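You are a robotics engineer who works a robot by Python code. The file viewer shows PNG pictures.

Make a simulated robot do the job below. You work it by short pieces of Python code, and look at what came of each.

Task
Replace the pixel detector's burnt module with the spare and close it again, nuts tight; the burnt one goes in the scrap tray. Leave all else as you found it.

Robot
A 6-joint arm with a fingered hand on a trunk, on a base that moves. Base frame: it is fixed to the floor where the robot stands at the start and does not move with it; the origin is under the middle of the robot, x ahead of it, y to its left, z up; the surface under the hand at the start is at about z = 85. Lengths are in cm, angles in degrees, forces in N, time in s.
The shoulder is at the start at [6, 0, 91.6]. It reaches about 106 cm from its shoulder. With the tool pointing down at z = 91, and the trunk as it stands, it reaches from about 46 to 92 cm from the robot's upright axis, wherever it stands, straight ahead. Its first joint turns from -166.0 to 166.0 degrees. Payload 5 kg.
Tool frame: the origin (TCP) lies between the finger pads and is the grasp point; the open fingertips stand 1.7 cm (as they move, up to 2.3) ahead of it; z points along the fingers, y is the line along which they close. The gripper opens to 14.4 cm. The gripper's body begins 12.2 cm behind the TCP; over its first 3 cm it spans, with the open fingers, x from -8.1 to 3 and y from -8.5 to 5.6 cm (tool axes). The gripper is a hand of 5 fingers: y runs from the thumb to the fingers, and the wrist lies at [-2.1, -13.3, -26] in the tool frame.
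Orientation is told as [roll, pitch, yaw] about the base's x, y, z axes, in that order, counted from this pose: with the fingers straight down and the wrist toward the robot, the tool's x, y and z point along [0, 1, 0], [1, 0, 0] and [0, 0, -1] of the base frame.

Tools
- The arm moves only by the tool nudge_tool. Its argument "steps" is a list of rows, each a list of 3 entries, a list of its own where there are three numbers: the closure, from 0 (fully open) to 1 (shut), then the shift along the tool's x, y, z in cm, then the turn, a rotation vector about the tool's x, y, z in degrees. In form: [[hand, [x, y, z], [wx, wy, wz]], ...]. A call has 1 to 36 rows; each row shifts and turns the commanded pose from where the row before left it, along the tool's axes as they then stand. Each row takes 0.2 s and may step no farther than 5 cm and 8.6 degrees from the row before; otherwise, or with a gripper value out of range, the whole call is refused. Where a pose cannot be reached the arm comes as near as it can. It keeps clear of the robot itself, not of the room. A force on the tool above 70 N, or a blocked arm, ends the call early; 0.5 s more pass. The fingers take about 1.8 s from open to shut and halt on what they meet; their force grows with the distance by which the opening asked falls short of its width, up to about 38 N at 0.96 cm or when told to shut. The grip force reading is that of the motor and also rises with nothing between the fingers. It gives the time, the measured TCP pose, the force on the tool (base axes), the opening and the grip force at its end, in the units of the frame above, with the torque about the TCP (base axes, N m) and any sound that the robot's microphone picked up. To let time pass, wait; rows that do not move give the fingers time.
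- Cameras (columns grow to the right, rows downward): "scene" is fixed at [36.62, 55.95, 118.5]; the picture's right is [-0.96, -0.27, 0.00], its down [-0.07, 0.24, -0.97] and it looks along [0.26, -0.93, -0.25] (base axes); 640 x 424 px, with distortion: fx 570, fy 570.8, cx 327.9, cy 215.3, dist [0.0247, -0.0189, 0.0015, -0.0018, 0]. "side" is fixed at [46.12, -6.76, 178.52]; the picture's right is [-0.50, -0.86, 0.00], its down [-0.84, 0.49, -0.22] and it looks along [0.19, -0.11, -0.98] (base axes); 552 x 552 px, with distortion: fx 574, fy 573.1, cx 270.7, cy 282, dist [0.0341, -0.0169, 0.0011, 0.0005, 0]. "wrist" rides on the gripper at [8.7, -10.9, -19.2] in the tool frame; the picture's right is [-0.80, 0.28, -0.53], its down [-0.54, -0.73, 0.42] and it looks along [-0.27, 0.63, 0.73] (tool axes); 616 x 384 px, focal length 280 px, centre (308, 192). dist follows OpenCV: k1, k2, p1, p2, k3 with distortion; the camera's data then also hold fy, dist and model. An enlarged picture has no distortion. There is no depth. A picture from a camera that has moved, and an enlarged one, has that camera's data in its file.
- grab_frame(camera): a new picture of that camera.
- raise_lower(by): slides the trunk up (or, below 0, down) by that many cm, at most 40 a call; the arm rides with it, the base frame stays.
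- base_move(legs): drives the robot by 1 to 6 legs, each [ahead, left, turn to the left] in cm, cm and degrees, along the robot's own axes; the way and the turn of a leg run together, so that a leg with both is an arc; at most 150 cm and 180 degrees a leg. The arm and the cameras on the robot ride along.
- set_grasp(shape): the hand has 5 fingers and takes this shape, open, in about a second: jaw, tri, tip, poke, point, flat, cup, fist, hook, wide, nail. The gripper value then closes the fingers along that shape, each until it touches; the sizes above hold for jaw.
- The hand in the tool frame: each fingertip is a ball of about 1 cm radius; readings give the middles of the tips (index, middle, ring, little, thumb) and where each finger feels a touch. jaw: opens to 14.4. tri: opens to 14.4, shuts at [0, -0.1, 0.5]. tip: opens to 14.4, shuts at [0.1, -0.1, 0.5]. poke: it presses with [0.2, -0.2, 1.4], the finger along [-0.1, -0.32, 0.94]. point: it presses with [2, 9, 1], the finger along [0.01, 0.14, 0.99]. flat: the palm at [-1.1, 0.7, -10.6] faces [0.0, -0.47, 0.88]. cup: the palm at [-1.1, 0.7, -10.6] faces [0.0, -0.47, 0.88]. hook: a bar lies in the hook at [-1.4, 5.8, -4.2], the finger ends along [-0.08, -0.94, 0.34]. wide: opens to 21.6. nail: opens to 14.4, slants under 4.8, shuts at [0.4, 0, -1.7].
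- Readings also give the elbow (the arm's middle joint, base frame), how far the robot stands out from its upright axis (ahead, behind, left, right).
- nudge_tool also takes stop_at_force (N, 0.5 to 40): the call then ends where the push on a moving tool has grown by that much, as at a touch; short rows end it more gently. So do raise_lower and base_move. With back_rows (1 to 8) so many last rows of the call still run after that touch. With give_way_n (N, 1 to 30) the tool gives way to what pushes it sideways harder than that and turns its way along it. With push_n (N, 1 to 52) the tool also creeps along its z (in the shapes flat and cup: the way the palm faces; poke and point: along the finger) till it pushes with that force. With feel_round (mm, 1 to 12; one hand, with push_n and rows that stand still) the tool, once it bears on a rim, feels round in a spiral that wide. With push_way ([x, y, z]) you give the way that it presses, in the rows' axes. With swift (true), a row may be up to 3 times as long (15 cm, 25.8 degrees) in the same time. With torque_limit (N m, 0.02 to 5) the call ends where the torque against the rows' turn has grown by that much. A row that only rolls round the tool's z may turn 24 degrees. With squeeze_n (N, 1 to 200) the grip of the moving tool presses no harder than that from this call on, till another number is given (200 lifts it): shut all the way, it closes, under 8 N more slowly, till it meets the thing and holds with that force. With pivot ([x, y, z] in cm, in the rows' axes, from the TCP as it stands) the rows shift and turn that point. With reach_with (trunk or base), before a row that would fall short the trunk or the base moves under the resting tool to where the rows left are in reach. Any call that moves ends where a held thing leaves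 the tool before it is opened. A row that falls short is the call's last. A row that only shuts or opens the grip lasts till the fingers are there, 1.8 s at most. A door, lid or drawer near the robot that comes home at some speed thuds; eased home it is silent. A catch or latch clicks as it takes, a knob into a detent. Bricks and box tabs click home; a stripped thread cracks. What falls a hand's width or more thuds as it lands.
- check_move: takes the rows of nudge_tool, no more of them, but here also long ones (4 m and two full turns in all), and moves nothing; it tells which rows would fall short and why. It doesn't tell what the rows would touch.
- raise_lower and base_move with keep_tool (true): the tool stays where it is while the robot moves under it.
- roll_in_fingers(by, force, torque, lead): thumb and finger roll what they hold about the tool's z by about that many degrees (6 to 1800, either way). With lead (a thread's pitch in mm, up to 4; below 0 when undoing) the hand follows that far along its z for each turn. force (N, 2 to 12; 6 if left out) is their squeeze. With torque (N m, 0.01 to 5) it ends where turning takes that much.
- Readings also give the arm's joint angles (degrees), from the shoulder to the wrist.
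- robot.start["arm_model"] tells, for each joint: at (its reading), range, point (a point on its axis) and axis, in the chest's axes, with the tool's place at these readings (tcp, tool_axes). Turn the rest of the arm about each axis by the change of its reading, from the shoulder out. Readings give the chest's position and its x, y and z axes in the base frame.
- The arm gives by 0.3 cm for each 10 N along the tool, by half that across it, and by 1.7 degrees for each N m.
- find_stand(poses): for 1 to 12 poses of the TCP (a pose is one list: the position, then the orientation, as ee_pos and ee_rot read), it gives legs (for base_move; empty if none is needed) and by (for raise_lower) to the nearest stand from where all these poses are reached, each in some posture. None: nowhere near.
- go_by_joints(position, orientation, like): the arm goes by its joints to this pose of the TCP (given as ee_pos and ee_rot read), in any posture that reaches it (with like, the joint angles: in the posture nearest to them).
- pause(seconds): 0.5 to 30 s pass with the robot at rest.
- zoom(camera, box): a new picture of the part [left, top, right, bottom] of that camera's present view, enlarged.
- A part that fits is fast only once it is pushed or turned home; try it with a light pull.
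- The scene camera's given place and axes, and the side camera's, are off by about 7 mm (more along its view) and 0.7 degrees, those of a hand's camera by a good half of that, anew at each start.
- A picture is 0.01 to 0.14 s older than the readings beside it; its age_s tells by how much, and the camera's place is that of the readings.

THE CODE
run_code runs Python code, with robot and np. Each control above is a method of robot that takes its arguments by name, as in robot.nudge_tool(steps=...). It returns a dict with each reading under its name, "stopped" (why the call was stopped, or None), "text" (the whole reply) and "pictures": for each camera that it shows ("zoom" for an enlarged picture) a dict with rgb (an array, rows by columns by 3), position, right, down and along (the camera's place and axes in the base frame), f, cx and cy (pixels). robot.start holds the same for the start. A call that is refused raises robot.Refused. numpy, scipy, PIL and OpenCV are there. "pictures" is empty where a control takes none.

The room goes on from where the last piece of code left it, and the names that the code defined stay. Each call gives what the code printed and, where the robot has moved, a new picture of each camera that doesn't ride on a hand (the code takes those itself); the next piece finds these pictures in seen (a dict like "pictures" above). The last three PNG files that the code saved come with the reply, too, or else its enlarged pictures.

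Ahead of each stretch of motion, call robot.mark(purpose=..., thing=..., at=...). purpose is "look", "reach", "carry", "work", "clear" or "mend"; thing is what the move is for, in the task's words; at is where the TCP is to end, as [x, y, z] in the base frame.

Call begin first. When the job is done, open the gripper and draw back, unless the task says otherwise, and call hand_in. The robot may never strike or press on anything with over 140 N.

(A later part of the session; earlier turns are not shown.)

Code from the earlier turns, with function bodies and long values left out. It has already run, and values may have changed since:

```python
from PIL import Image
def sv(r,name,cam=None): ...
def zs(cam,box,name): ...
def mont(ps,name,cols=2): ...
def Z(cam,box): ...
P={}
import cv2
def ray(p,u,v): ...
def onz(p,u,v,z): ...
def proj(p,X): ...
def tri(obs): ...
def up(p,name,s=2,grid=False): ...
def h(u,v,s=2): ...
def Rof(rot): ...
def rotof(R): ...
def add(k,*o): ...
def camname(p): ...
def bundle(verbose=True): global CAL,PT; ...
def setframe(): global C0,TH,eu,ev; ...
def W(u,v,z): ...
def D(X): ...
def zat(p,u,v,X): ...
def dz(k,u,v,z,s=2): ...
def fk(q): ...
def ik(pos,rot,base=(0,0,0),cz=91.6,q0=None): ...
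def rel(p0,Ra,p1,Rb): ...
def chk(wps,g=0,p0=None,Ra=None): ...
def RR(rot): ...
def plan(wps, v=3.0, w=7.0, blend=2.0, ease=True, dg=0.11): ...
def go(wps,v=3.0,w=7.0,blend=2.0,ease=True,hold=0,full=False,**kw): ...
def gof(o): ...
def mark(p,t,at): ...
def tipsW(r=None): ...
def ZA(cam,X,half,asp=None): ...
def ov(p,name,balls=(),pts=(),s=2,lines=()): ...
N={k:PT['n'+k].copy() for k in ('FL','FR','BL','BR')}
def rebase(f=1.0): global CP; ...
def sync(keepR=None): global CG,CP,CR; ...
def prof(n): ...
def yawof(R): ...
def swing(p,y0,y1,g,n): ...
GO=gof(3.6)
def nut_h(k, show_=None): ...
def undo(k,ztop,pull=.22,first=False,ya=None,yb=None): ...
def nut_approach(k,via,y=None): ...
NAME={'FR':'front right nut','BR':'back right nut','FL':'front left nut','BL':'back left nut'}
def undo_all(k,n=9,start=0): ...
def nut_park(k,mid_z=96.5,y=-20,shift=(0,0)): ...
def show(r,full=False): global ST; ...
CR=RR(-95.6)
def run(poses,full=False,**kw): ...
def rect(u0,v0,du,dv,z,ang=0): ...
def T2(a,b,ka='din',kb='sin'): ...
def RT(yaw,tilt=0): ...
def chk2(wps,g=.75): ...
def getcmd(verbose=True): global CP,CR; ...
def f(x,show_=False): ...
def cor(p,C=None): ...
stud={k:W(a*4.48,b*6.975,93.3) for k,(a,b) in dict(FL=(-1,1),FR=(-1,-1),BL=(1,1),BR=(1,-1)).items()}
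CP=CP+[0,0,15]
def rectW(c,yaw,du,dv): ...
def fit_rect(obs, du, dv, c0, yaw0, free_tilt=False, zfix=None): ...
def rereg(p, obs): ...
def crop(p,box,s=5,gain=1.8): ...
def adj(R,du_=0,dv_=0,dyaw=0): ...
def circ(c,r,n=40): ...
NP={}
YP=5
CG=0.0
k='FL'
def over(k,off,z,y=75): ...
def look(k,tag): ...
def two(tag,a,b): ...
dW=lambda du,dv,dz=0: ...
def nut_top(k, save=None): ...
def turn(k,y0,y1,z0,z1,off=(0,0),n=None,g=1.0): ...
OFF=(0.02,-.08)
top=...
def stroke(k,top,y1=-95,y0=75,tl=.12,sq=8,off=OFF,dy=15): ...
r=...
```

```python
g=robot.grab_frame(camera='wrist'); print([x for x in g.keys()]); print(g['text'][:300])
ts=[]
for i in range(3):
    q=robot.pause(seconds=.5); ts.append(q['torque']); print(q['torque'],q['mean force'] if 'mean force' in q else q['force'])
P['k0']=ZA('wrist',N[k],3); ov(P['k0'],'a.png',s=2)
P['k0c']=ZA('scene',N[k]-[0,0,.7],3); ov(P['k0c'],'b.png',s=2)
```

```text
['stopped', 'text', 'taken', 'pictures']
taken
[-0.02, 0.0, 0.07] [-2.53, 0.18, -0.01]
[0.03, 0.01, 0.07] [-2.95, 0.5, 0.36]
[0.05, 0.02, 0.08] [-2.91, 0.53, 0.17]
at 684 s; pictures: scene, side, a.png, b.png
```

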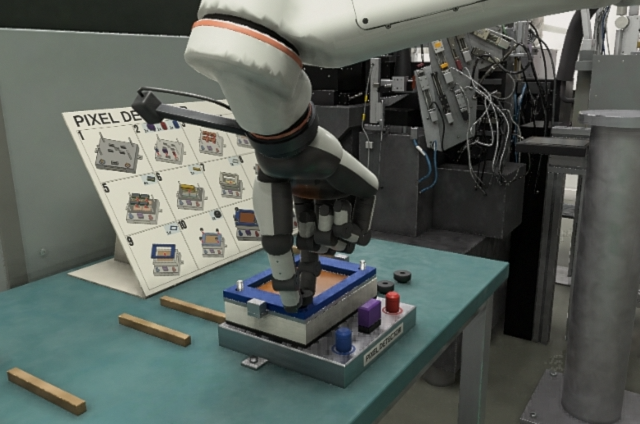

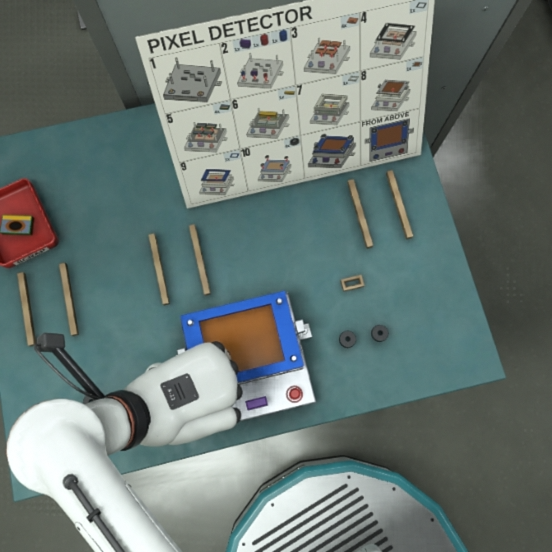

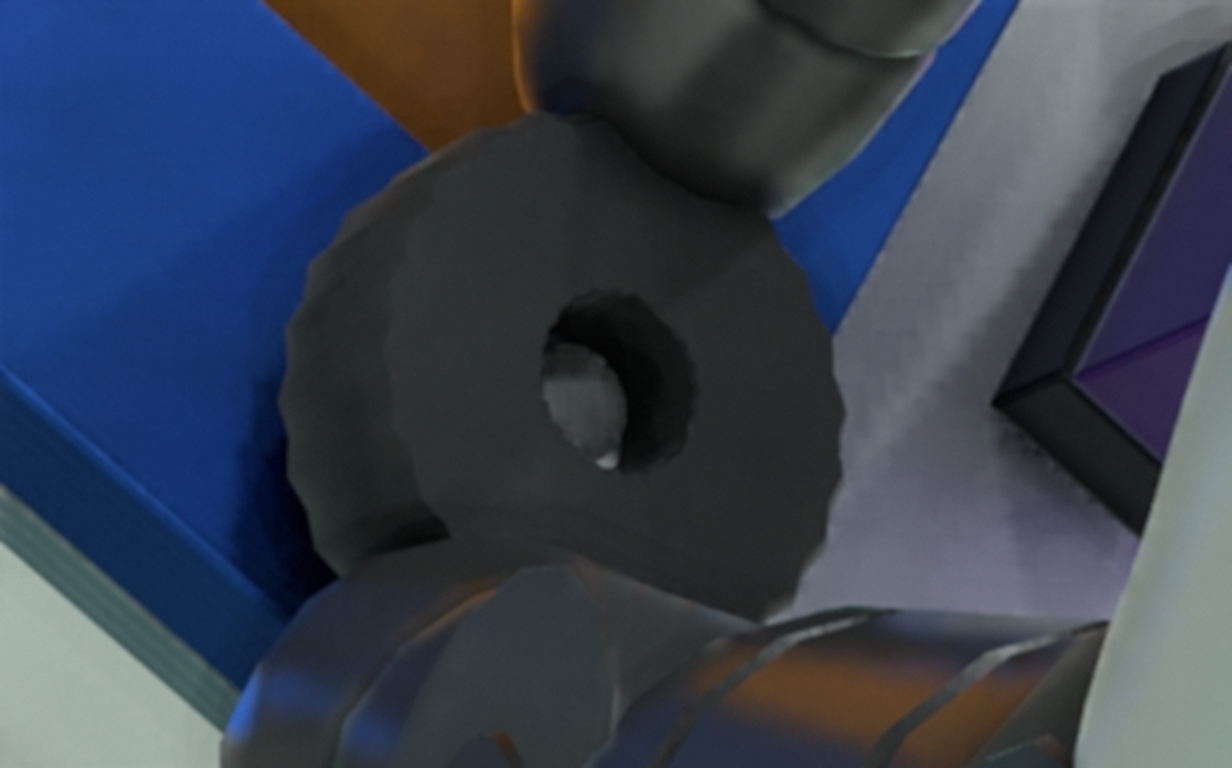

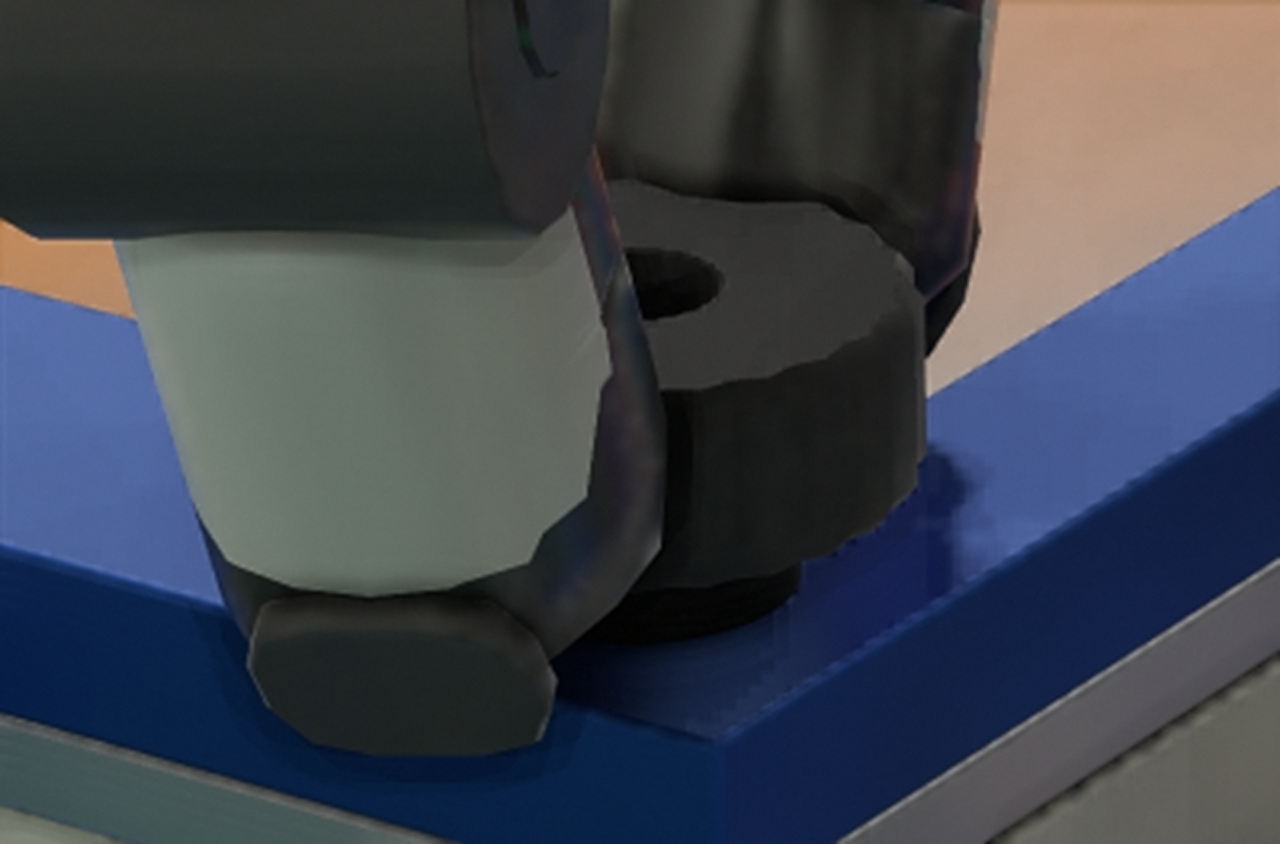

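```python
def knurl(k,p,z=93.70,r0=1.22,r1=1.5):
    # polar strip round the nut's top edge, base-frame angles
    q=cor(p); A=np.radians(np.arange(0,360,.25)); Rr=np.linspace(1.0,1.75,90)
    uv=np.array([[proj(q,np.r_[stud[k][:2]+r_*np.array([np.cos(a),np.sin(a)]),z]) for a in A[::4]] for r_ in Rr[::6]],np.float32)
    uv=cv2.resize(uv,(1440,90),interpolation=cv2.INTER_LINEAR)
    im=cv2.remap(p['rgb'],uv[...,0],uv[...,1],cv2.INTER_CUBIC)
    return np.clip((im/255.)**.6*330,0,255).astype(np.uint8)
S=[knurl(k,P['k0'])]; Sc=[knurl(k,P['k0c'])]
y=yawof(CR)
for i in range(2):
    r=run(turn(k,y,y-7.5,94.14,94.14,OFF,2),squeeze_n=16,torque_limit=.15); y=yawof(CR)
    print(y,r['torque'],r['stopped'],r.get('sound'))
    S.append(knurl(k,ZA('wrist',N[k],3))); Sc.append(knurl(k,ZA('scene',N[k]-[0,0,.7],3)))
    if r['stopped'] or r['torque'][2]>.2: break
Image.fromarray(np.vstack(S+Sc)).save('a.png')
```

```text
Traceback (most recent call last):
  File "code96", line 11, in <module>
    r=run(turn(k,y,y-7.5,94.14,94.14,OFF,2),squeeze_n=16,torque_limit=.15); y=yawof(CR)
          ~~~~^^^^^^^^^^^^^^^^^^^^^^^^^^^^^
  File "code92", line 21, in turn
    return [(over(k,np.array(off,float),z0+(z1-z0)*t,y0+(y1-y0)*t),RR(y0+(y1-y0)*t),g) for t in prof(n)]
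                                                                                                ~~~~^^^
  File "code20", line 3, in prof
    w=np.r_[.4,.8,np.ones(n-4),.8,.4]; return np.cumsum(w)/w.sum()
                  ~~~~~~~^^^^^
ValueError: negative dimensions are not allowed
at 684 s; pictures: none, as the robot has not moved
```

```python
_prof=prof
def prof(n): return _prof(n) if n>=4 else np.arange(1,n+1)/n
y=yawof(CR)
for i in range(2):
    r=run(turn(k,y,y-7.5,94.14,94.14,OFF,2),squeeze_n=16,torque_limit=.15); y=yawof(CR)
    print(y,r['torque'],r['stopped'],r.get('sound'))
    S.append(knurl(k,ZA('wrist',N[k],3))); Sc.append(knurl(k,ZA('scene',N[k]-[0,0,.7],3)))
    if r['stopped'] or r['torque'][2]>.2: break
Image.fromarray(np.vstack(S+Sc)).save('a.png')
```

```text
t 684.7 D [-4.47  6.93 94.1 ] rot [0.3, 0.3, -102.0] F [-1.4, 1.7, -2.4] T [0.01, 0.01, 0.08] open 2.04 gf 16.4  {'touch': [[0.07, 1.2, 0.55], None, None, None, [0.16, -1.23, 0.53]]}
   tips [0.15, 1.94, 0.62] [0.15, -2.07, 0.33] meas-cmd [ 0.03  0.03 -0.04]
-102.44367643780454 [0.01, 0.01, 0.08] None None
t 685.6 D [-4.47  6.89 94.08] rot [0.1, 0.3, -109.5] F [-1.7, 1.5, -0.2] T [0.02, 0.0, 0.12] open 2.09 gf 15.8  {'touch': [[0.12, 1.24, 0.52], None, None, None, [0.1, -1.39, 0.41]]}
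   tips [0.1, 1.91, 0.65] [0.07, -2.22, 0.41] meas-cmd [ 0.03 -0.01 -0.06]
-109.97299361884752 [0.02, 0.0, 0.12] None None
at 686 s; pictures: scene, side, a.png
```

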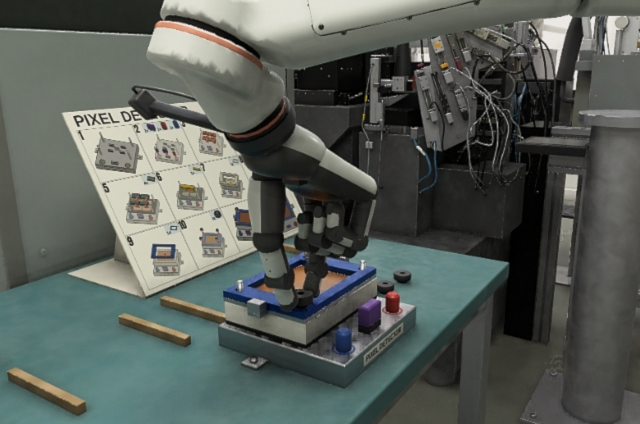

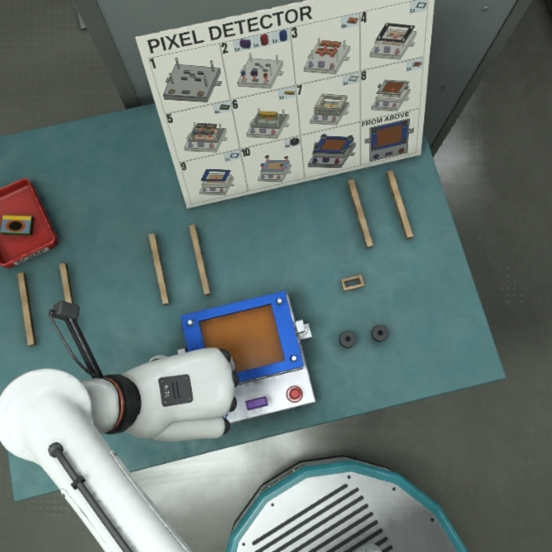

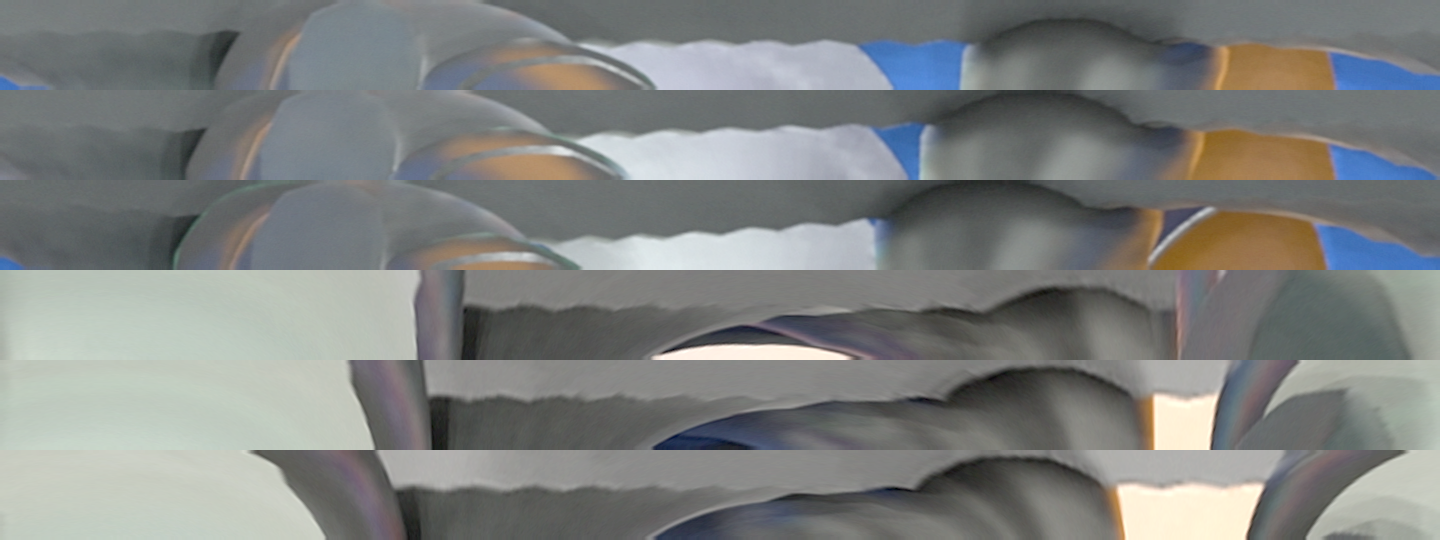

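```python
for i in range(2):
    r=run(turn(k,y,y-7,94.14,94.14,OFF,2),squeeze_n=16,torque_limit=.12); y=yawof(CR)
    print(y,r['torque'],r['stopped'],r.get('sound'))
    S.append(knurl(k,ZA('wrist',N[k],3))); Sc.append(knurl(k,ZA('scene',N[k]-[0,0,.7],3)))
    if r['stopped'] or r['torque'][2]>.19: break
Image.fromarray(cv2.resize(np.vstack([s_[15:70,300:720] for s_ in Sc]),None,fx=3,fy=3,interpolation=cv2.INTER_CUBIC)).save('a.png')
print(nut_top(k,'b.png')); print(r['text'])
```

```text
t 686.4 D [-4.43  6.9  94.08] rot [0.2, 0.2, -116.8] F [-1.9, 1.5, -1.4] T [0.06, -0.02, 0.12] open 2.09 gf 16.4  {'touch': [[0.02, 1.2, 0.55], None, None, None, [0.13, -1.43, 0.48]]}
   tips [0.1, 1.91, 0.65] [0.04, -2.15, 0.47] meas-cmd [ 0.08 -0.02 -0.06]
-116.94029149455616 [0.06, -0.02, 0.12] None None
t 687.1 D [-4.42  6.9  94.07] rot [-0.1, 0.1, -123.7] F [-1.6, 1.6, -0.2] T [0.03, -0.03, 0.15] open 2.09 gf 15.9  {'touch': [[0.01, 1.2, 0.58], None, None, None, [-0.01, -1.43, 0.54]]}
   tips [0.1, 1.91, 0.65] [0.04, -2.15, 0.47] meas-cmd [ 0.09 -0.04 -0.07]
-123.97284121314367 [0.03, -0.03, 0.15] None None
(np.float64(93.69), 0.6)
clock: 687.1
ee_pos: [56.05, 0.01, 94.07]
ee_rot: [-0.1, 0.1, -123.7]
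force: [-1.6, 1.6, -0.2]
torque: [0.03, -0.03, 0.15]
opening: 2.09
grip_force: 15.9
shape: tip
fingertips: [[0.1, 1.91, 0.65], [-1.17, -0.34, -8.27], [-3.6, -0.61, -9.26], [-5.26, -0.61, -9.99], [0.04, -2.15, 0.47]]
touch: [[0.01, 1.2, 0.58], -, -, -, [-0.01, -1.43, 0.54]]
joint angles: [-12.5, 20.0, 0.0, 79.9, -76.6, 135.8, 83.6]
elbow: [21.42, 3.46, 123.55]
joints allow a turn about the tool's z of: [30.0, -240.0]
trunk travel left (down, up): [-32.5, 26.5]
robot x, y, heading: [-0.08, 0.29, -0.1]
stands out: [72.2, 31.9, 31.9, 31.9]
chest position: [0.02, 0.08, 91.56]
chest axes: [[1.0, -0.0028, -0.0011], [0.0028, 1.0, -0.0007], [0.0011, 0.0007, 1.0]]
at 687 s; pictures: scene, side, a.png, b.png
```

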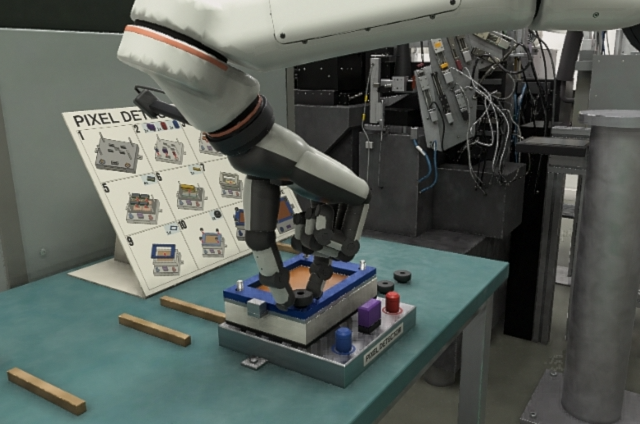

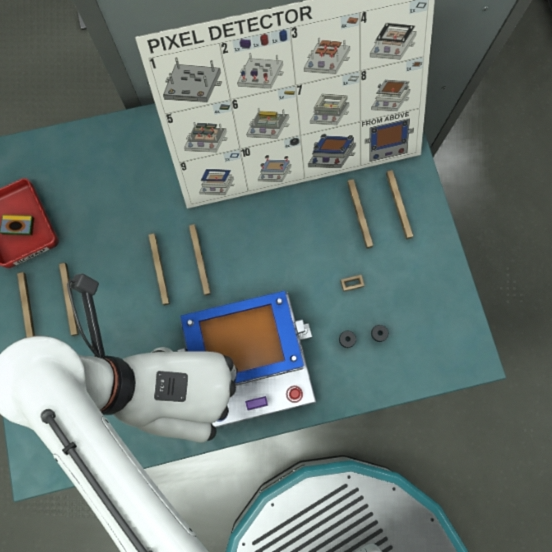

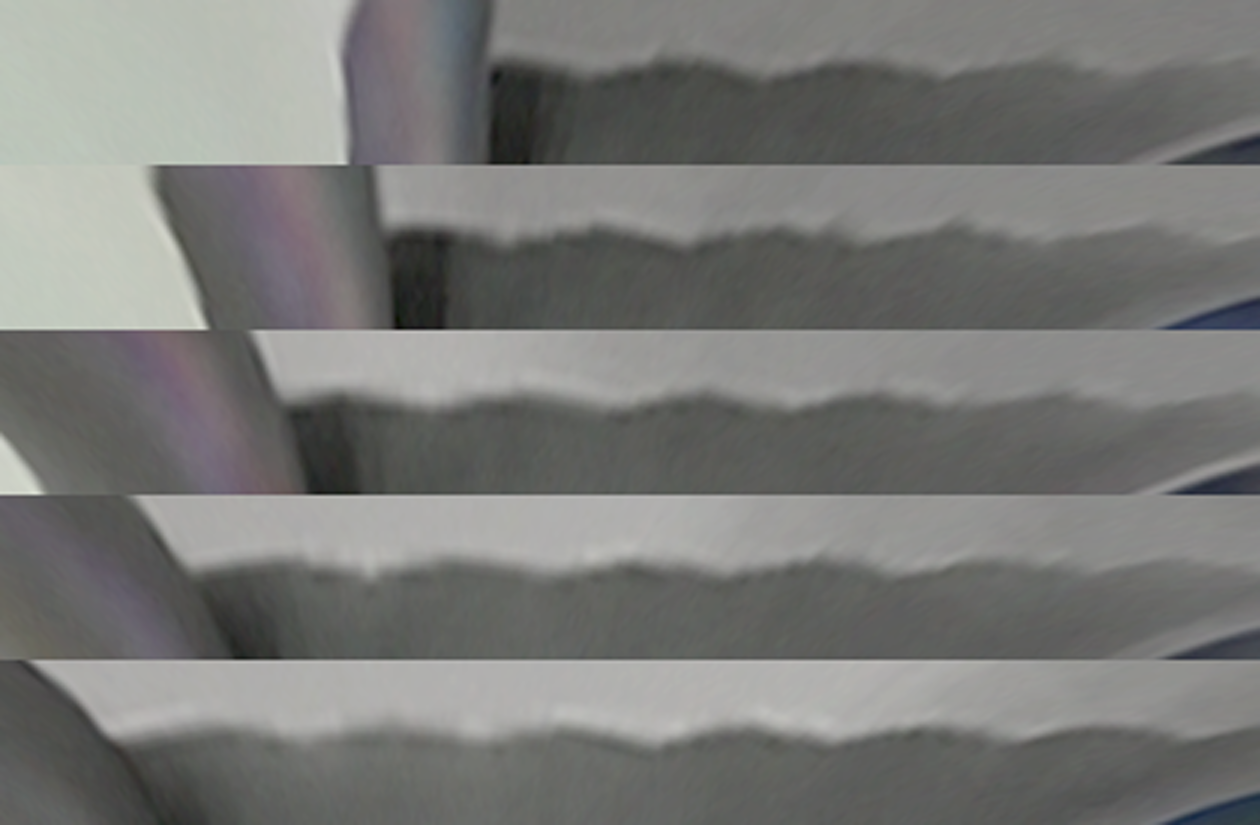

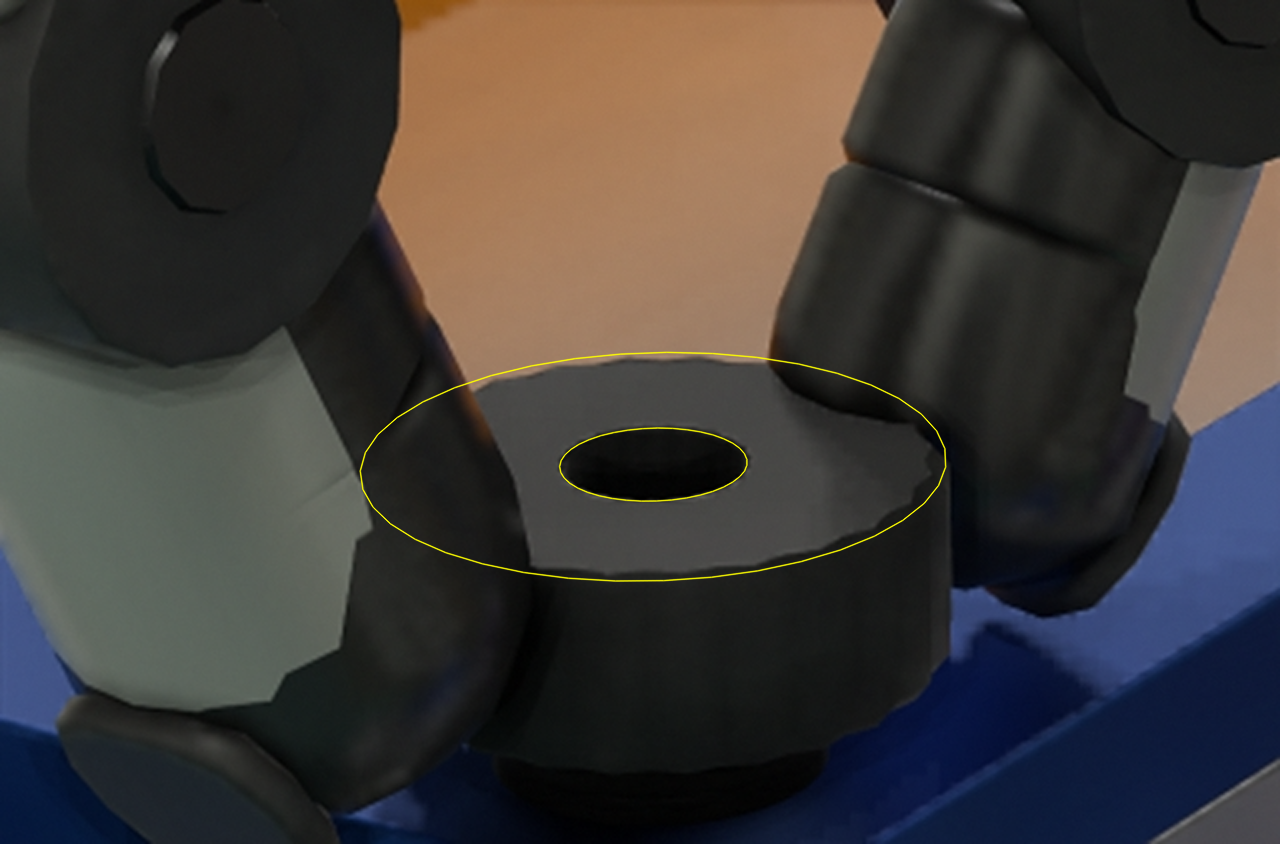

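```python
for kk,p in P.items():
    try: print(kk,np.round(p['position'],1),round(p['f']),p['rgb'].shape[:2],p.get('age_s'))
    except Exception as e: print(kk,e)
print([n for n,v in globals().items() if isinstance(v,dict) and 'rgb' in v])
print(robot.start['pictures'].keys())
```

```text
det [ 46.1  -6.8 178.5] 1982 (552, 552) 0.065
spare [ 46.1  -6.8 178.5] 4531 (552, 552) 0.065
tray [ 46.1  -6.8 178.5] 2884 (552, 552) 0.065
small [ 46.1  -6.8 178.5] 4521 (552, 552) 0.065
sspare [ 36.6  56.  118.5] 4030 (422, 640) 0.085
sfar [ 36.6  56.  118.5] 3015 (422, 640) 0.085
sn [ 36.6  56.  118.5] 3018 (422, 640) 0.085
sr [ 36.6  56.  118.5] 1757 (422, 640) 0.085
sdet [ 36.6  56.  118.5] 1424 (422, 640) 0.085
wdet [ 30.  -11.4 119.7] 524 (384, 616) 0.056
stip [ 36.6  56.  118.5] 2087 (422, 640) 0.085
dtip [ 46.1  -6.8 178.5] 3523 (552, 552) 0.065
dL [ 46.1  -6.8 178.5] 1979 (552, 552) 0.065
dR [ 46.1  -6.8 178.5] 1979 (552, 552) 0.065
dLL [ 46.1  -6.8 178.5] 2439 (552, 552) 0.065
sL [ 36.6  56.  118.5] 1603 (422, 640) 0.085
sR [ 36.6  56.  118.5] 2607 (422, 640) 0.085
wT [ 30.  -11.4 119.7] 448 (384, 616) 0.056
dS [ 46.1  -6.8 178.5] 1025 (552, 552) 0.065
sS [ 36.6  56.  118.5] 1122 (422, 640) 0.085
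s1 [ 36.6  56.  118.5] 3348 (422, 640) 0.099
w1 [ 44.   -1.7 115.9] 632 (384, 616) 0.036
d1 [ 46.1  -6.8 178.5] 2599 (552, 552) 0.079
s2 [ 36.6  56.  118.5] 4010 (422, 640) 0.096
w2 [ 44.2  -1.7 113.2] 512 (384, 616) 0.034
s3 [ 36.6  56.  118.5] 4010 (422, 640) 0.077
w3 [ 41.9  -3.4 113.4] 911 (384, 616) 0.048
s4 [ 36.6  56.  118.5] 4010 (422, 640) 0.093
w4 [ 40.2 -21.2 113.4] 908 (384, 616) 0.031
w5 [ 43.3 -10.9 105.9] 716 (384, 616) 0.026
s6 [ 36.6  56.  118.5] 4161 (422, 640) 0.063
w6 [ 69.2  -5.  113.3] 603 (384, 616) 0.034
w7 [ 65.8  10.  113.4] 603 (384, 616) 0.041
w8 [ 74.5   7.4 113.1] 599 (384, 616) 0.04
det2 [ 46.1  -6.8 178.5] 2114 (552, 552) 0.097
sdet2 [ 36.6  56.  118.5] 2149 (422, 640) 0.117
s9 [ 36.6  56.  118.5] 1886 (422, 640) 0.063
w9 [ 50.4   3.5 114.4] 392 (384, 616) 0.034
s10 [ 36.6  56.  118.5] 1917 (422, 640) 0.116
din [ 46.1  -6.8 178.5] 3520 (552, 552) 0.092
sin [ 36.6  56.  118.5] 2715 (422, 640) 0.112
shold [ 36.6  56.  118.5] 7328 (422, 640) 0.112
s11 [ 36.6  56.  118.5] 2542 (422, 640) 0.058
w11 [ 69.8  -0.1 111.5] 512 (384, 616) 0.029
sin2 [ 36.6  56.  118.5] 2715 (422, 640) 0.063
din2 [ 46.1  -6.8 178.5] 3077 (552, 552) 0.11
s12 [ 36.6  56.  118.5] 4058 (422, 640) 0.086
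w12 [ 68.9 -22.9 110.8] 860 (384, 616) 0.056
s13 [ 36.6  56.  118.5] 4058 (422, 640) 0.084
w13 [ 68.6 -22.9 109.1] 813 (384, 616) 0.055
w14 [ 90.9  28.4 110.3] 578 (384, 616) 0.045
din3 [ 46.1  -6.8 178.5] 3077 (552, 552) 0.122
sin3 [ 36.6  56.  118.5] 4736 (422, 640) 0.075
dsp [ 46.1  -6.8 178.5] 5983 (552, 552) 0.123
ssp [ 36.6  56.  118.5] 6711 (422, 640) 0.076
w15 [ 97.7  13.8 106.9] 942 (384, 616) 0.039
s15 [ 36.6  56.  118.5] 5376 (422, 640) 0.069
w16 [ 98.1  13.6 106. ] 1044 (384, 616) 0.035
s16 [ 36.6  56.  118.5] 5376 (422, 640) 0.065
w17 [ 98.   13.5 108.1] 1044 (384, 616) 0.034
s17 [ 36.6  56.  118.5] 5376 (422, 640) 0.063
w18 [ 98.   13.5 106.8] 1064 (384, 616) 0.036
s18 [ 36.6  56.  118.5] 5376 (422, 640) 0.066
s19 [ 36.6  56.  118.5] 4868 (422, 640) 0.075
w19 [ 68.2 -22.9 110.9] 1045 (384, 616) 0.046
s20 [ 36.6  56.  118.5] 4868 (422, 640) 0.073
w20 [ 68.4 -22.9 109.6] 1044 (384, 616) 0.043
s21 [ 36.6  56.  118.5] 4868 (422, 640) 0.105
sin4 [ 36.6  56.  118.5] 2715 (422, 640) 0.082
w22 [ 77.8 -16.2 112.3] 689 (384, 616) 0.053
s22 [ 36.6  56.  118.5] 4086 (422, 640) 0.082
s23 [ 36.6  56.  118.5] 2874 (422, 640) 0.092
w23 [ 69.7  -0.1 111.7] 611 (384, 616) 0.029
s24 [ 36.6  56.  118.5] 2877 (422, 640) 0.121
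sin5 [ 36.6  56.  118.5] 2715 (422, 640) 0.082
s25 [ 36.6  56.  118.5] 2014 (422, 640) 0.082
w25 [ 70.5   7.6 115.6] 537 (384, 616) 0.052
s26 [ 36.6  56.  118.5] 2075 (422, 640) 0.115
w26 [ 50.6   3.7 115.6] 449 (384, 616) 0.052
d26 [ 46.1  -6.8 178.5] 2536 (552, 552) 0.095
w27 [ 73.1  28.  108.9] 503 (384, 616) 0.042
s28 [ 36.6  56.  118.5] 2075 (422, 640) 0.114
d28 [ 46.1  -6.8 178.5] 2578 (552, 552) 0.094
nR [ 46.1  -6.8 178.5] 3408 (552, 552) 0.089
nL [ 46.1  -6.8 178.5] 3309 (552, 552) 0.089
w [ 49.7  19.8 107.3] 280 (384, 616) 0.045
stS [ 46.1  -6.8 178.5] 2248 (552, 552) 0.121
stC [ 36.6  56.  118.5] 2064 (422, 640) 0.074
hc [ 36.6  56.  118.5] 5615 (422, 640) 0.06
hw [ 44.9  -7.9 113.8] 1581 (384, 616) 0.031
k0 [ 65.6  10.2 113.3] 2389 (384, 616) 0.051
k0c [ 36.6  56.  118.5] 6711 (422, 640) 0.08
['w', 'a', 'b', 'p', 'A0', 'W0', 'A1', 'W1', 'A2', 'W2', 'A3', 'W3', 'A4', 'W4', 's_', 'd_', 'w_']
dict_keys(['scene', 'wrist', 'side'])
at 687 s; pictures: none, as the robot has not moved
```

```python
def hole_fit(k,p,zs=np.arange(93.5,94.0,.004),free=True):
    q=cor(p); g=cv2.GaussianBlur(p['rgb'].astype(np.float32).mean(2),(0,0),.8)
    rt=np.array(q['right']); rt=np.r_[rt[:2],0]; best=[]
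    for dx in (np.arange(-.12,.121,.02) if free else [0]):
      for z in zs:
        c=np.r_[stud[k][:2],z]+dx*rt
        def samp(r):
            uv=np.array([proj(q,X) for X in circ(c,r,17)[:-1]],np.float32)
            return cv2.remap(g,uv[None,:,0],uv[None,:,1],cv2.INTER_LINEAR,borderMode=cv2.BORDER_REPLICATE)[0]
        a=samp(.36); b=samp(.52); best.append((np.mean((b-a)/(b+a+1)),z,dx))
    return np.round(max(best),3)
now=ZA('scene',stud[k]+[0,0,.6],7)
print('now',hole_fit('FL',now,np.arange(93.6,93.85,.005)))
for kk in ('sn','sdet','s1','s2'):
    for n in ('FL','FR','BL','BR'):
        u,v=proj(cor(P[kk]),N[n])
        if 20<u<620 and 10<v<410: print(kk,n,hole_fit(n,P[kk],np.arange(93.6,93.85,.005)))
ov(P['sn'],'a.png',s=2,lines=[circ(np.r_[stud[n][:2],93.69],.44) for n in stud])
ov(P['s1'],'b.png',s=2,lines=[circ(np.r_[stud[n][:2],93.69],.44) for n in stud])
```

```text
now [ 0.77 93.7   0.  ]
sn FL [ 0.61 93.72  0.  ]
sn BL [ 0.59 93.72  0.  ]
sdet FL [ 0.44 93.73  0.  ]
sdet FR [ 0.33 93.73  0.  ]
sdet BL [ 0.39 93.74  0.  ]
sdet BR [ 0.27 93.74  0.  ]
s1 FR [ 0.55 93.73  0.  ]
s2 FR [ 0.58 93.72  0.  ]
at 687 s; pictures: a.png, b.png
```

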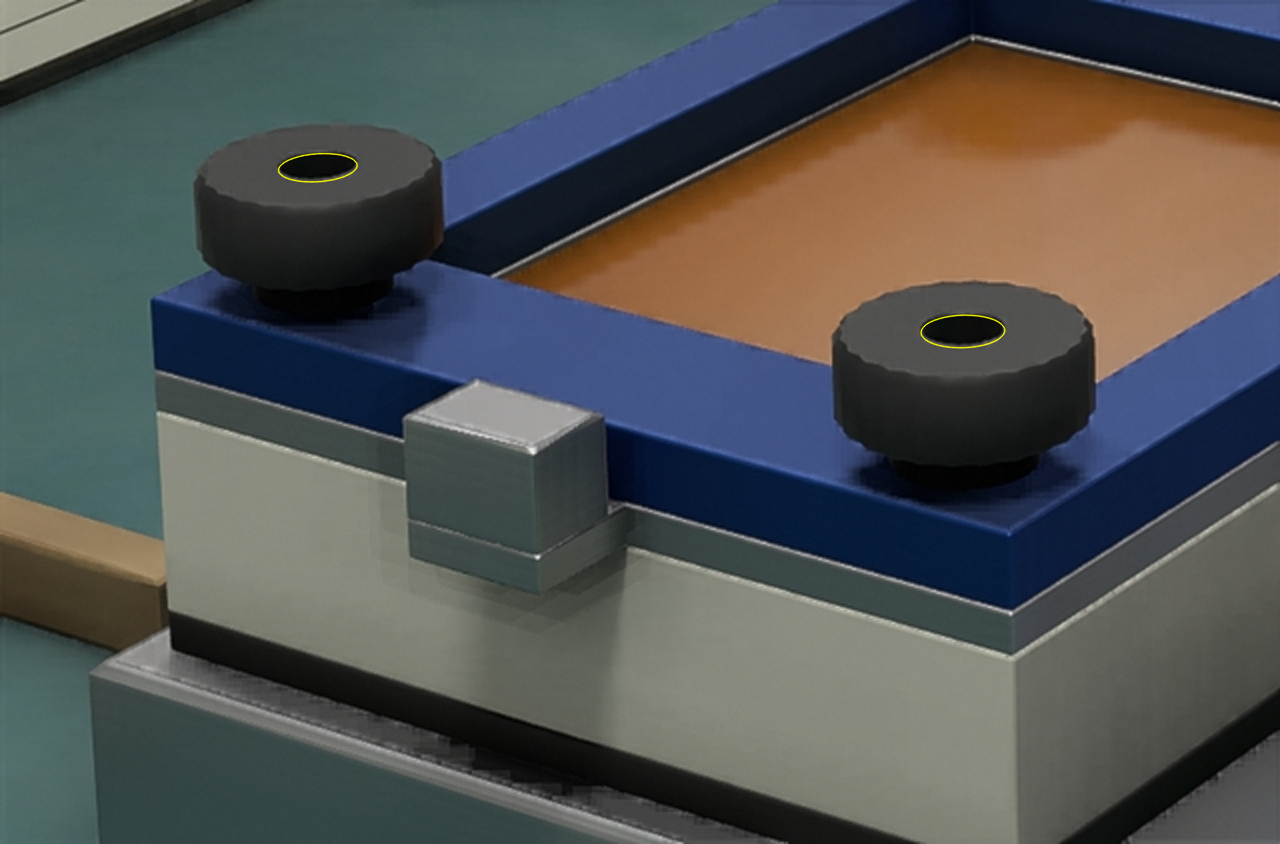

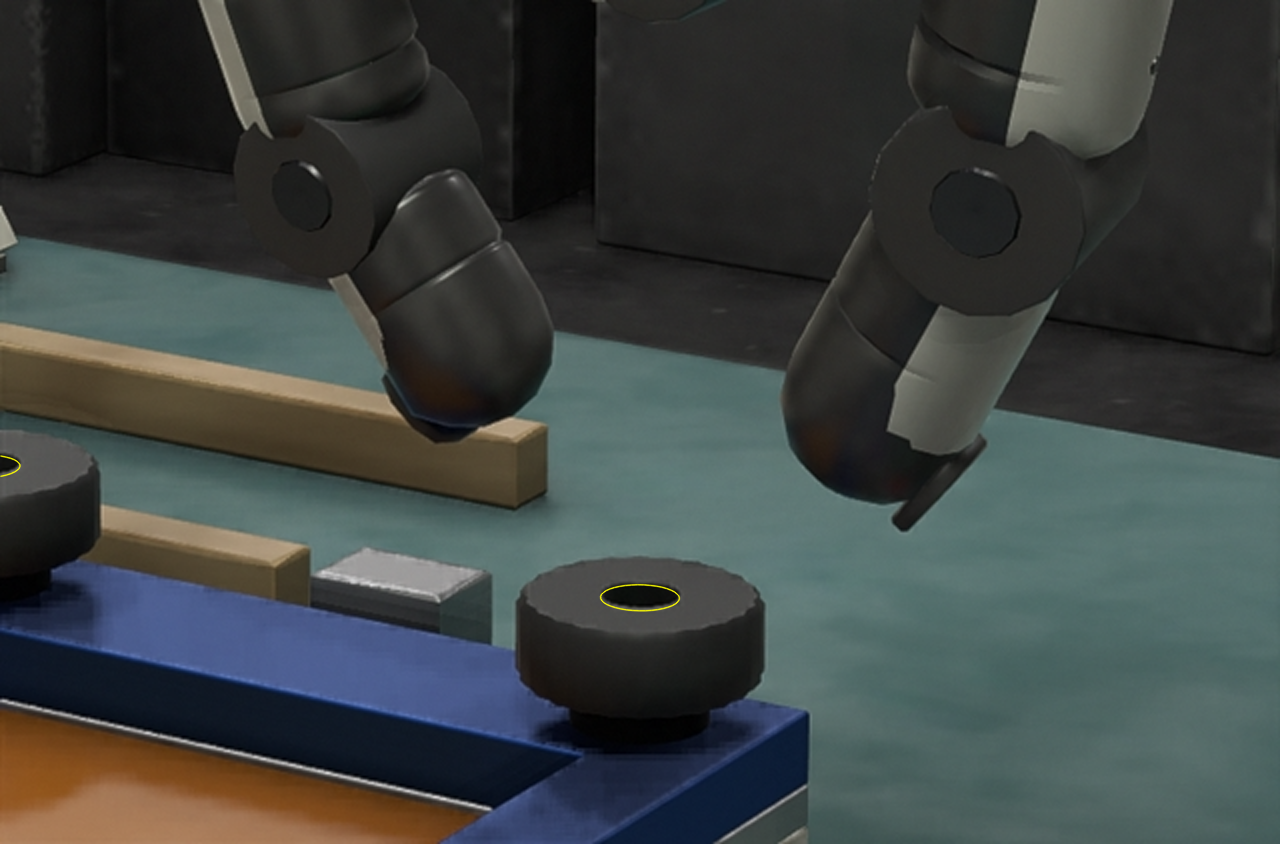

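```python
mark('clear',NAME[k],[*stud[k][:2],97])
r=run([(CP,CR,gof(4.2))])
Sc.append(knurl(k,ZA('scene',N[k]-[0,0,.7],3)))
Image.fromarray(cv2.resize(np.vstack([s_[15:70,300:720] for s_ in Sc[-2:]]),None,fx=3,fy=3,interpolation=cv2.INTER_CUBIC)).save('c.png')
def to_nut(k,via,yp=YP):
    mark('reach',NAME[k],[*NP[k][:2],86.9])
    go(via+[(np.r_[NP[k][:2],91.5],yp-3,gof(4.2)),(np.r_[NP[k][:2],88.0],yp,gof(4.2))],v=2.6,w=8,blend=2.5)
    tp=tipsW()
    P['pc']=ZA('scene',NP[k]+[0,0,.7],5); P['pw']=ZA('wrist',NP[k]+[0,0,.3],5.5)
    ov(P['pc'],'a.png',balls=[tp[0],tp[4]],s=2,lines=[circ(NP[k],1.375)])
    ov(P['pw'],'b.png',balls=[tp[0],tp[4]],s=2,lines=[circ(NP[k],1.375)])
y=yawof(CR); p0=CP.copy(); k='BR'
via=[(p0+[0,0,3.6],y+8,gof(4.2)),(W(-3.8,-12,98),-45,gof(4.2)),(np.r_[NP[k][:2]+[.5,1.5],95.5],-12,gof(4.2))]
print(chk2([(a,b) for a,b,c in via]))
to_nut(k,via)
```

```text
t 689.3 D [-4.43  6.89 94.04] rot [-0.2, 0.0, -123.8] F [-0.6, -0.5, -0.5] T [0.0, 0.02, -0.02] open 4.2 gf 0.1  {'mean force': [-0.33, 0.39, -0.14]}
   tips [0.05, 3.11, 0.55] [-0.06, -3.34, 0.4] meas-cmd [ 0.06 -0.04 -0.08]
every row is in reach
t 694.3 D [ -3.17 -21.85  87.87] rot [0.2, 0.2, 4.8] F [-0.8, 0.2, -1.2] T [0.02, 0.01, -0.01] open 4.2 gf 0.1  {}
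   tips [0.05, 3.11, 0.55] [-0.06, -3.34, 0.4] meas-cmd [ 0.13  0.04 -0.13]
at 694 s; pictures: scene, side, c.png, a.png, b.png
```

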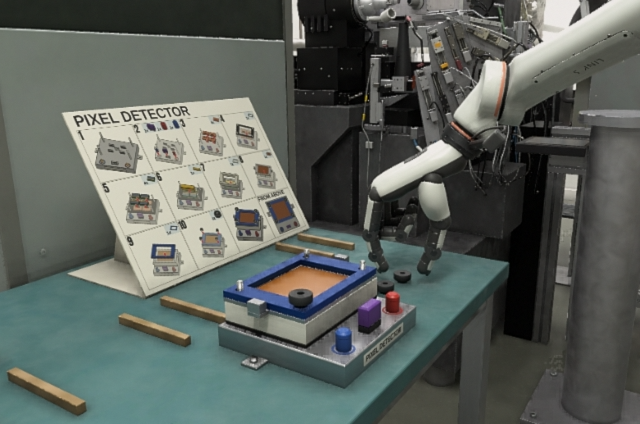

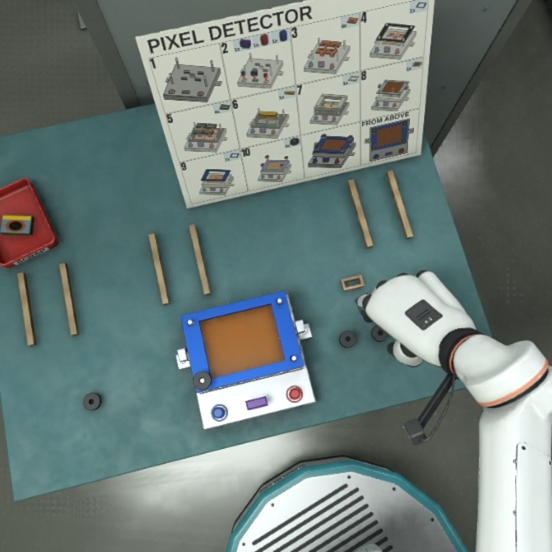

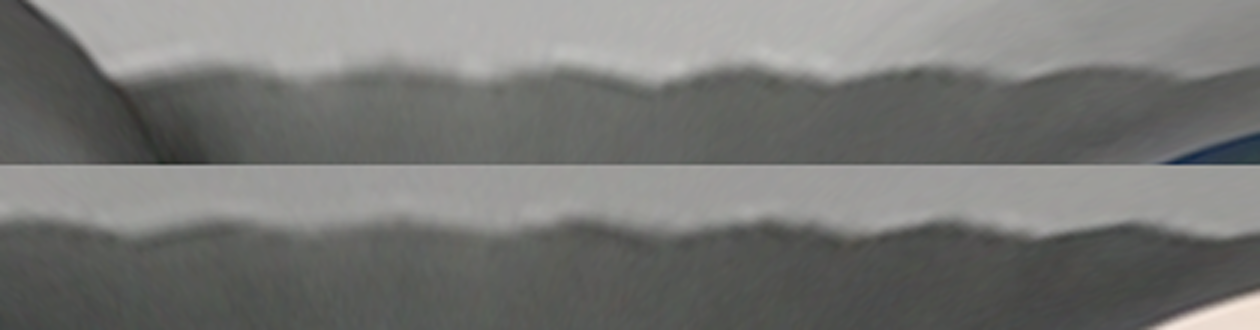

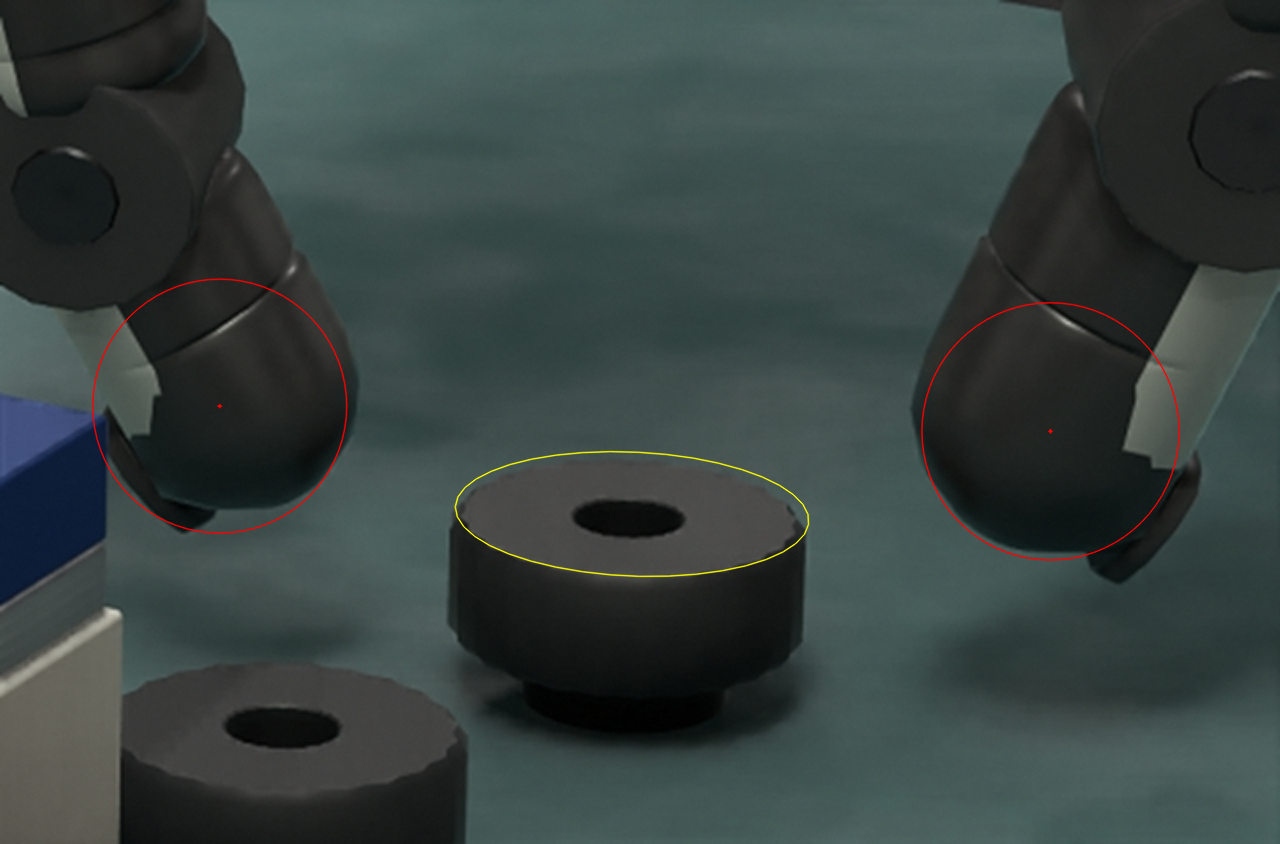

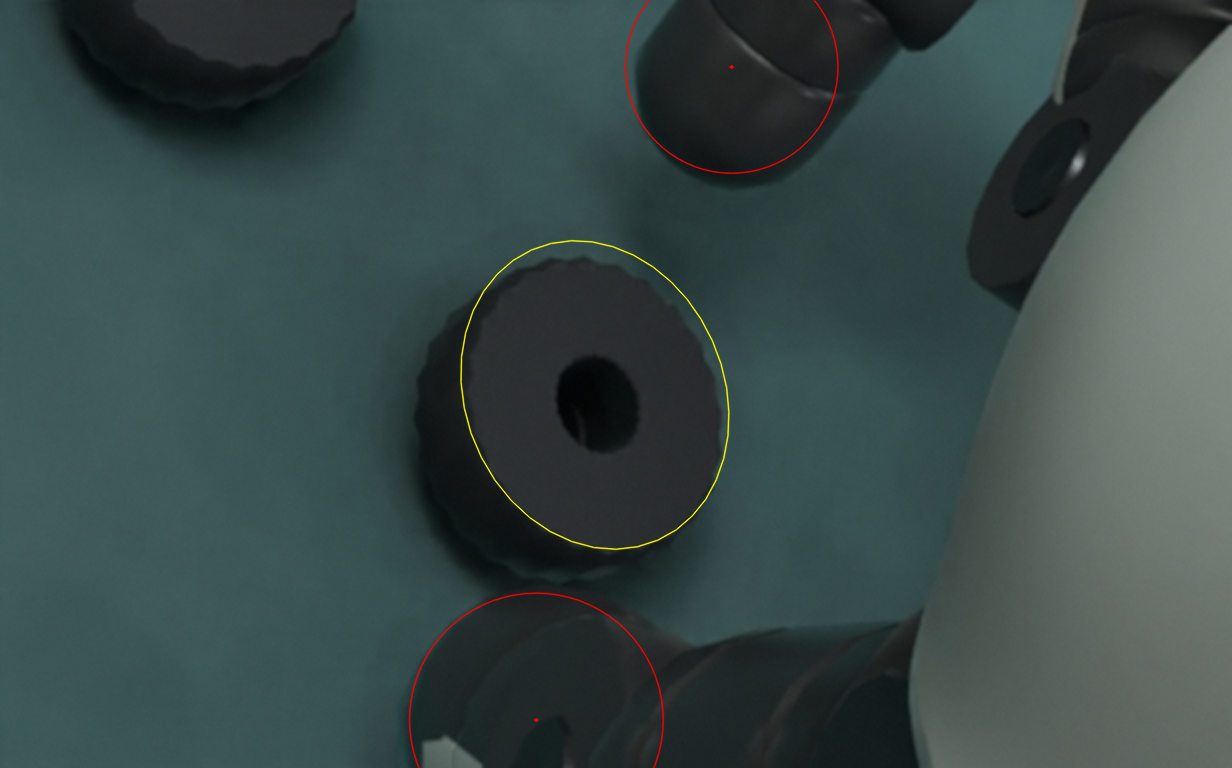

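```python
now=ZA('scene',W(0,7,92),7.2); print(now['f'],'now',hole_fit('FL',now,np.arange(93.6,93.85,.005),False),'start',hole_fit('FL',P['sn'],np.arange(93.6,93.85,.005),False))
def pinch(k,yp=YP):
    go([(np.r_[NP[k][:2],86.9],yp,gof(4.2))],v=.45,ease=False,stop_at_force=4)
    return run([(CP,CR,1.0)]*2,squeeze_n=8)
r=pinch(k)
assert r.get('touch') and 1.7<r['opening']<2.9
mark('carry',NAME[k],[*stud[k][:2],94.5])
p0=CP.copy(); off=np.array([0,-.12])
r=go([(p0+[0,0,2.5],YP+2,1),(W(-1.2,-18.5,95.5),35,1),(over(k,off,97.6),72,1),(over(k,off,95.55),75,1)],v=2.0,w=7,blend=2.5)
look(k,'h')
```

```text
2946.0 now [ 0.63 93.72  0.  ] start [ 0.61 93.72  0.  ]
t 695.3 D [ -3.26 -21.92  86.75] rot [0.2, 0.2, 4.8] F [0.6, 0.8, -0.4] T [-0.03, -0.01, 0.02] open 4.2 gf 0.0  {}
   tips [0.05, 3.11, 0.55] [-0.06, -3.34, 0.4] meas-cmd [ 0.02  0.   -0.15]
t 696.8 D [ -3.25 -21.92  86.77] rot [0.2, 0.1, 4.8] F [-0.6, 0.3, 0.0] T [0.01, -0.01, -0.02] open 2.51 gf 8.1  {'mean force': [0.02, 0.06, 0.29], 'touch': [[-0.05, 1.28, 0.5], None, None, None, [0.21, -1.52, 0.41]]}
   tips [0.13, 1.98, 0.65] [0.05, -2.32, 0.34] meas-cmd [ 0.02 -0.01 -0.14]
t 700.3 D [ 4.49 -6.9  95.56] rot [-0.2, -0.1, 75.1] F [0.9, 0.7, -1.1] T [0.0, 0.01, -0.03] open 2.33 gf 7.9  {'touch': [[-0.08, 1.35, 0.54], None, None, None, [0.26, -1.53, 0.42]]}
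   tips [0.13, 1.98, 0.65] [0.08, -2.28, 0.43] meas-cmd [ 0.   -0.04  0.01]
at 700 s; pictures: scene, side, a.png, b.png
```

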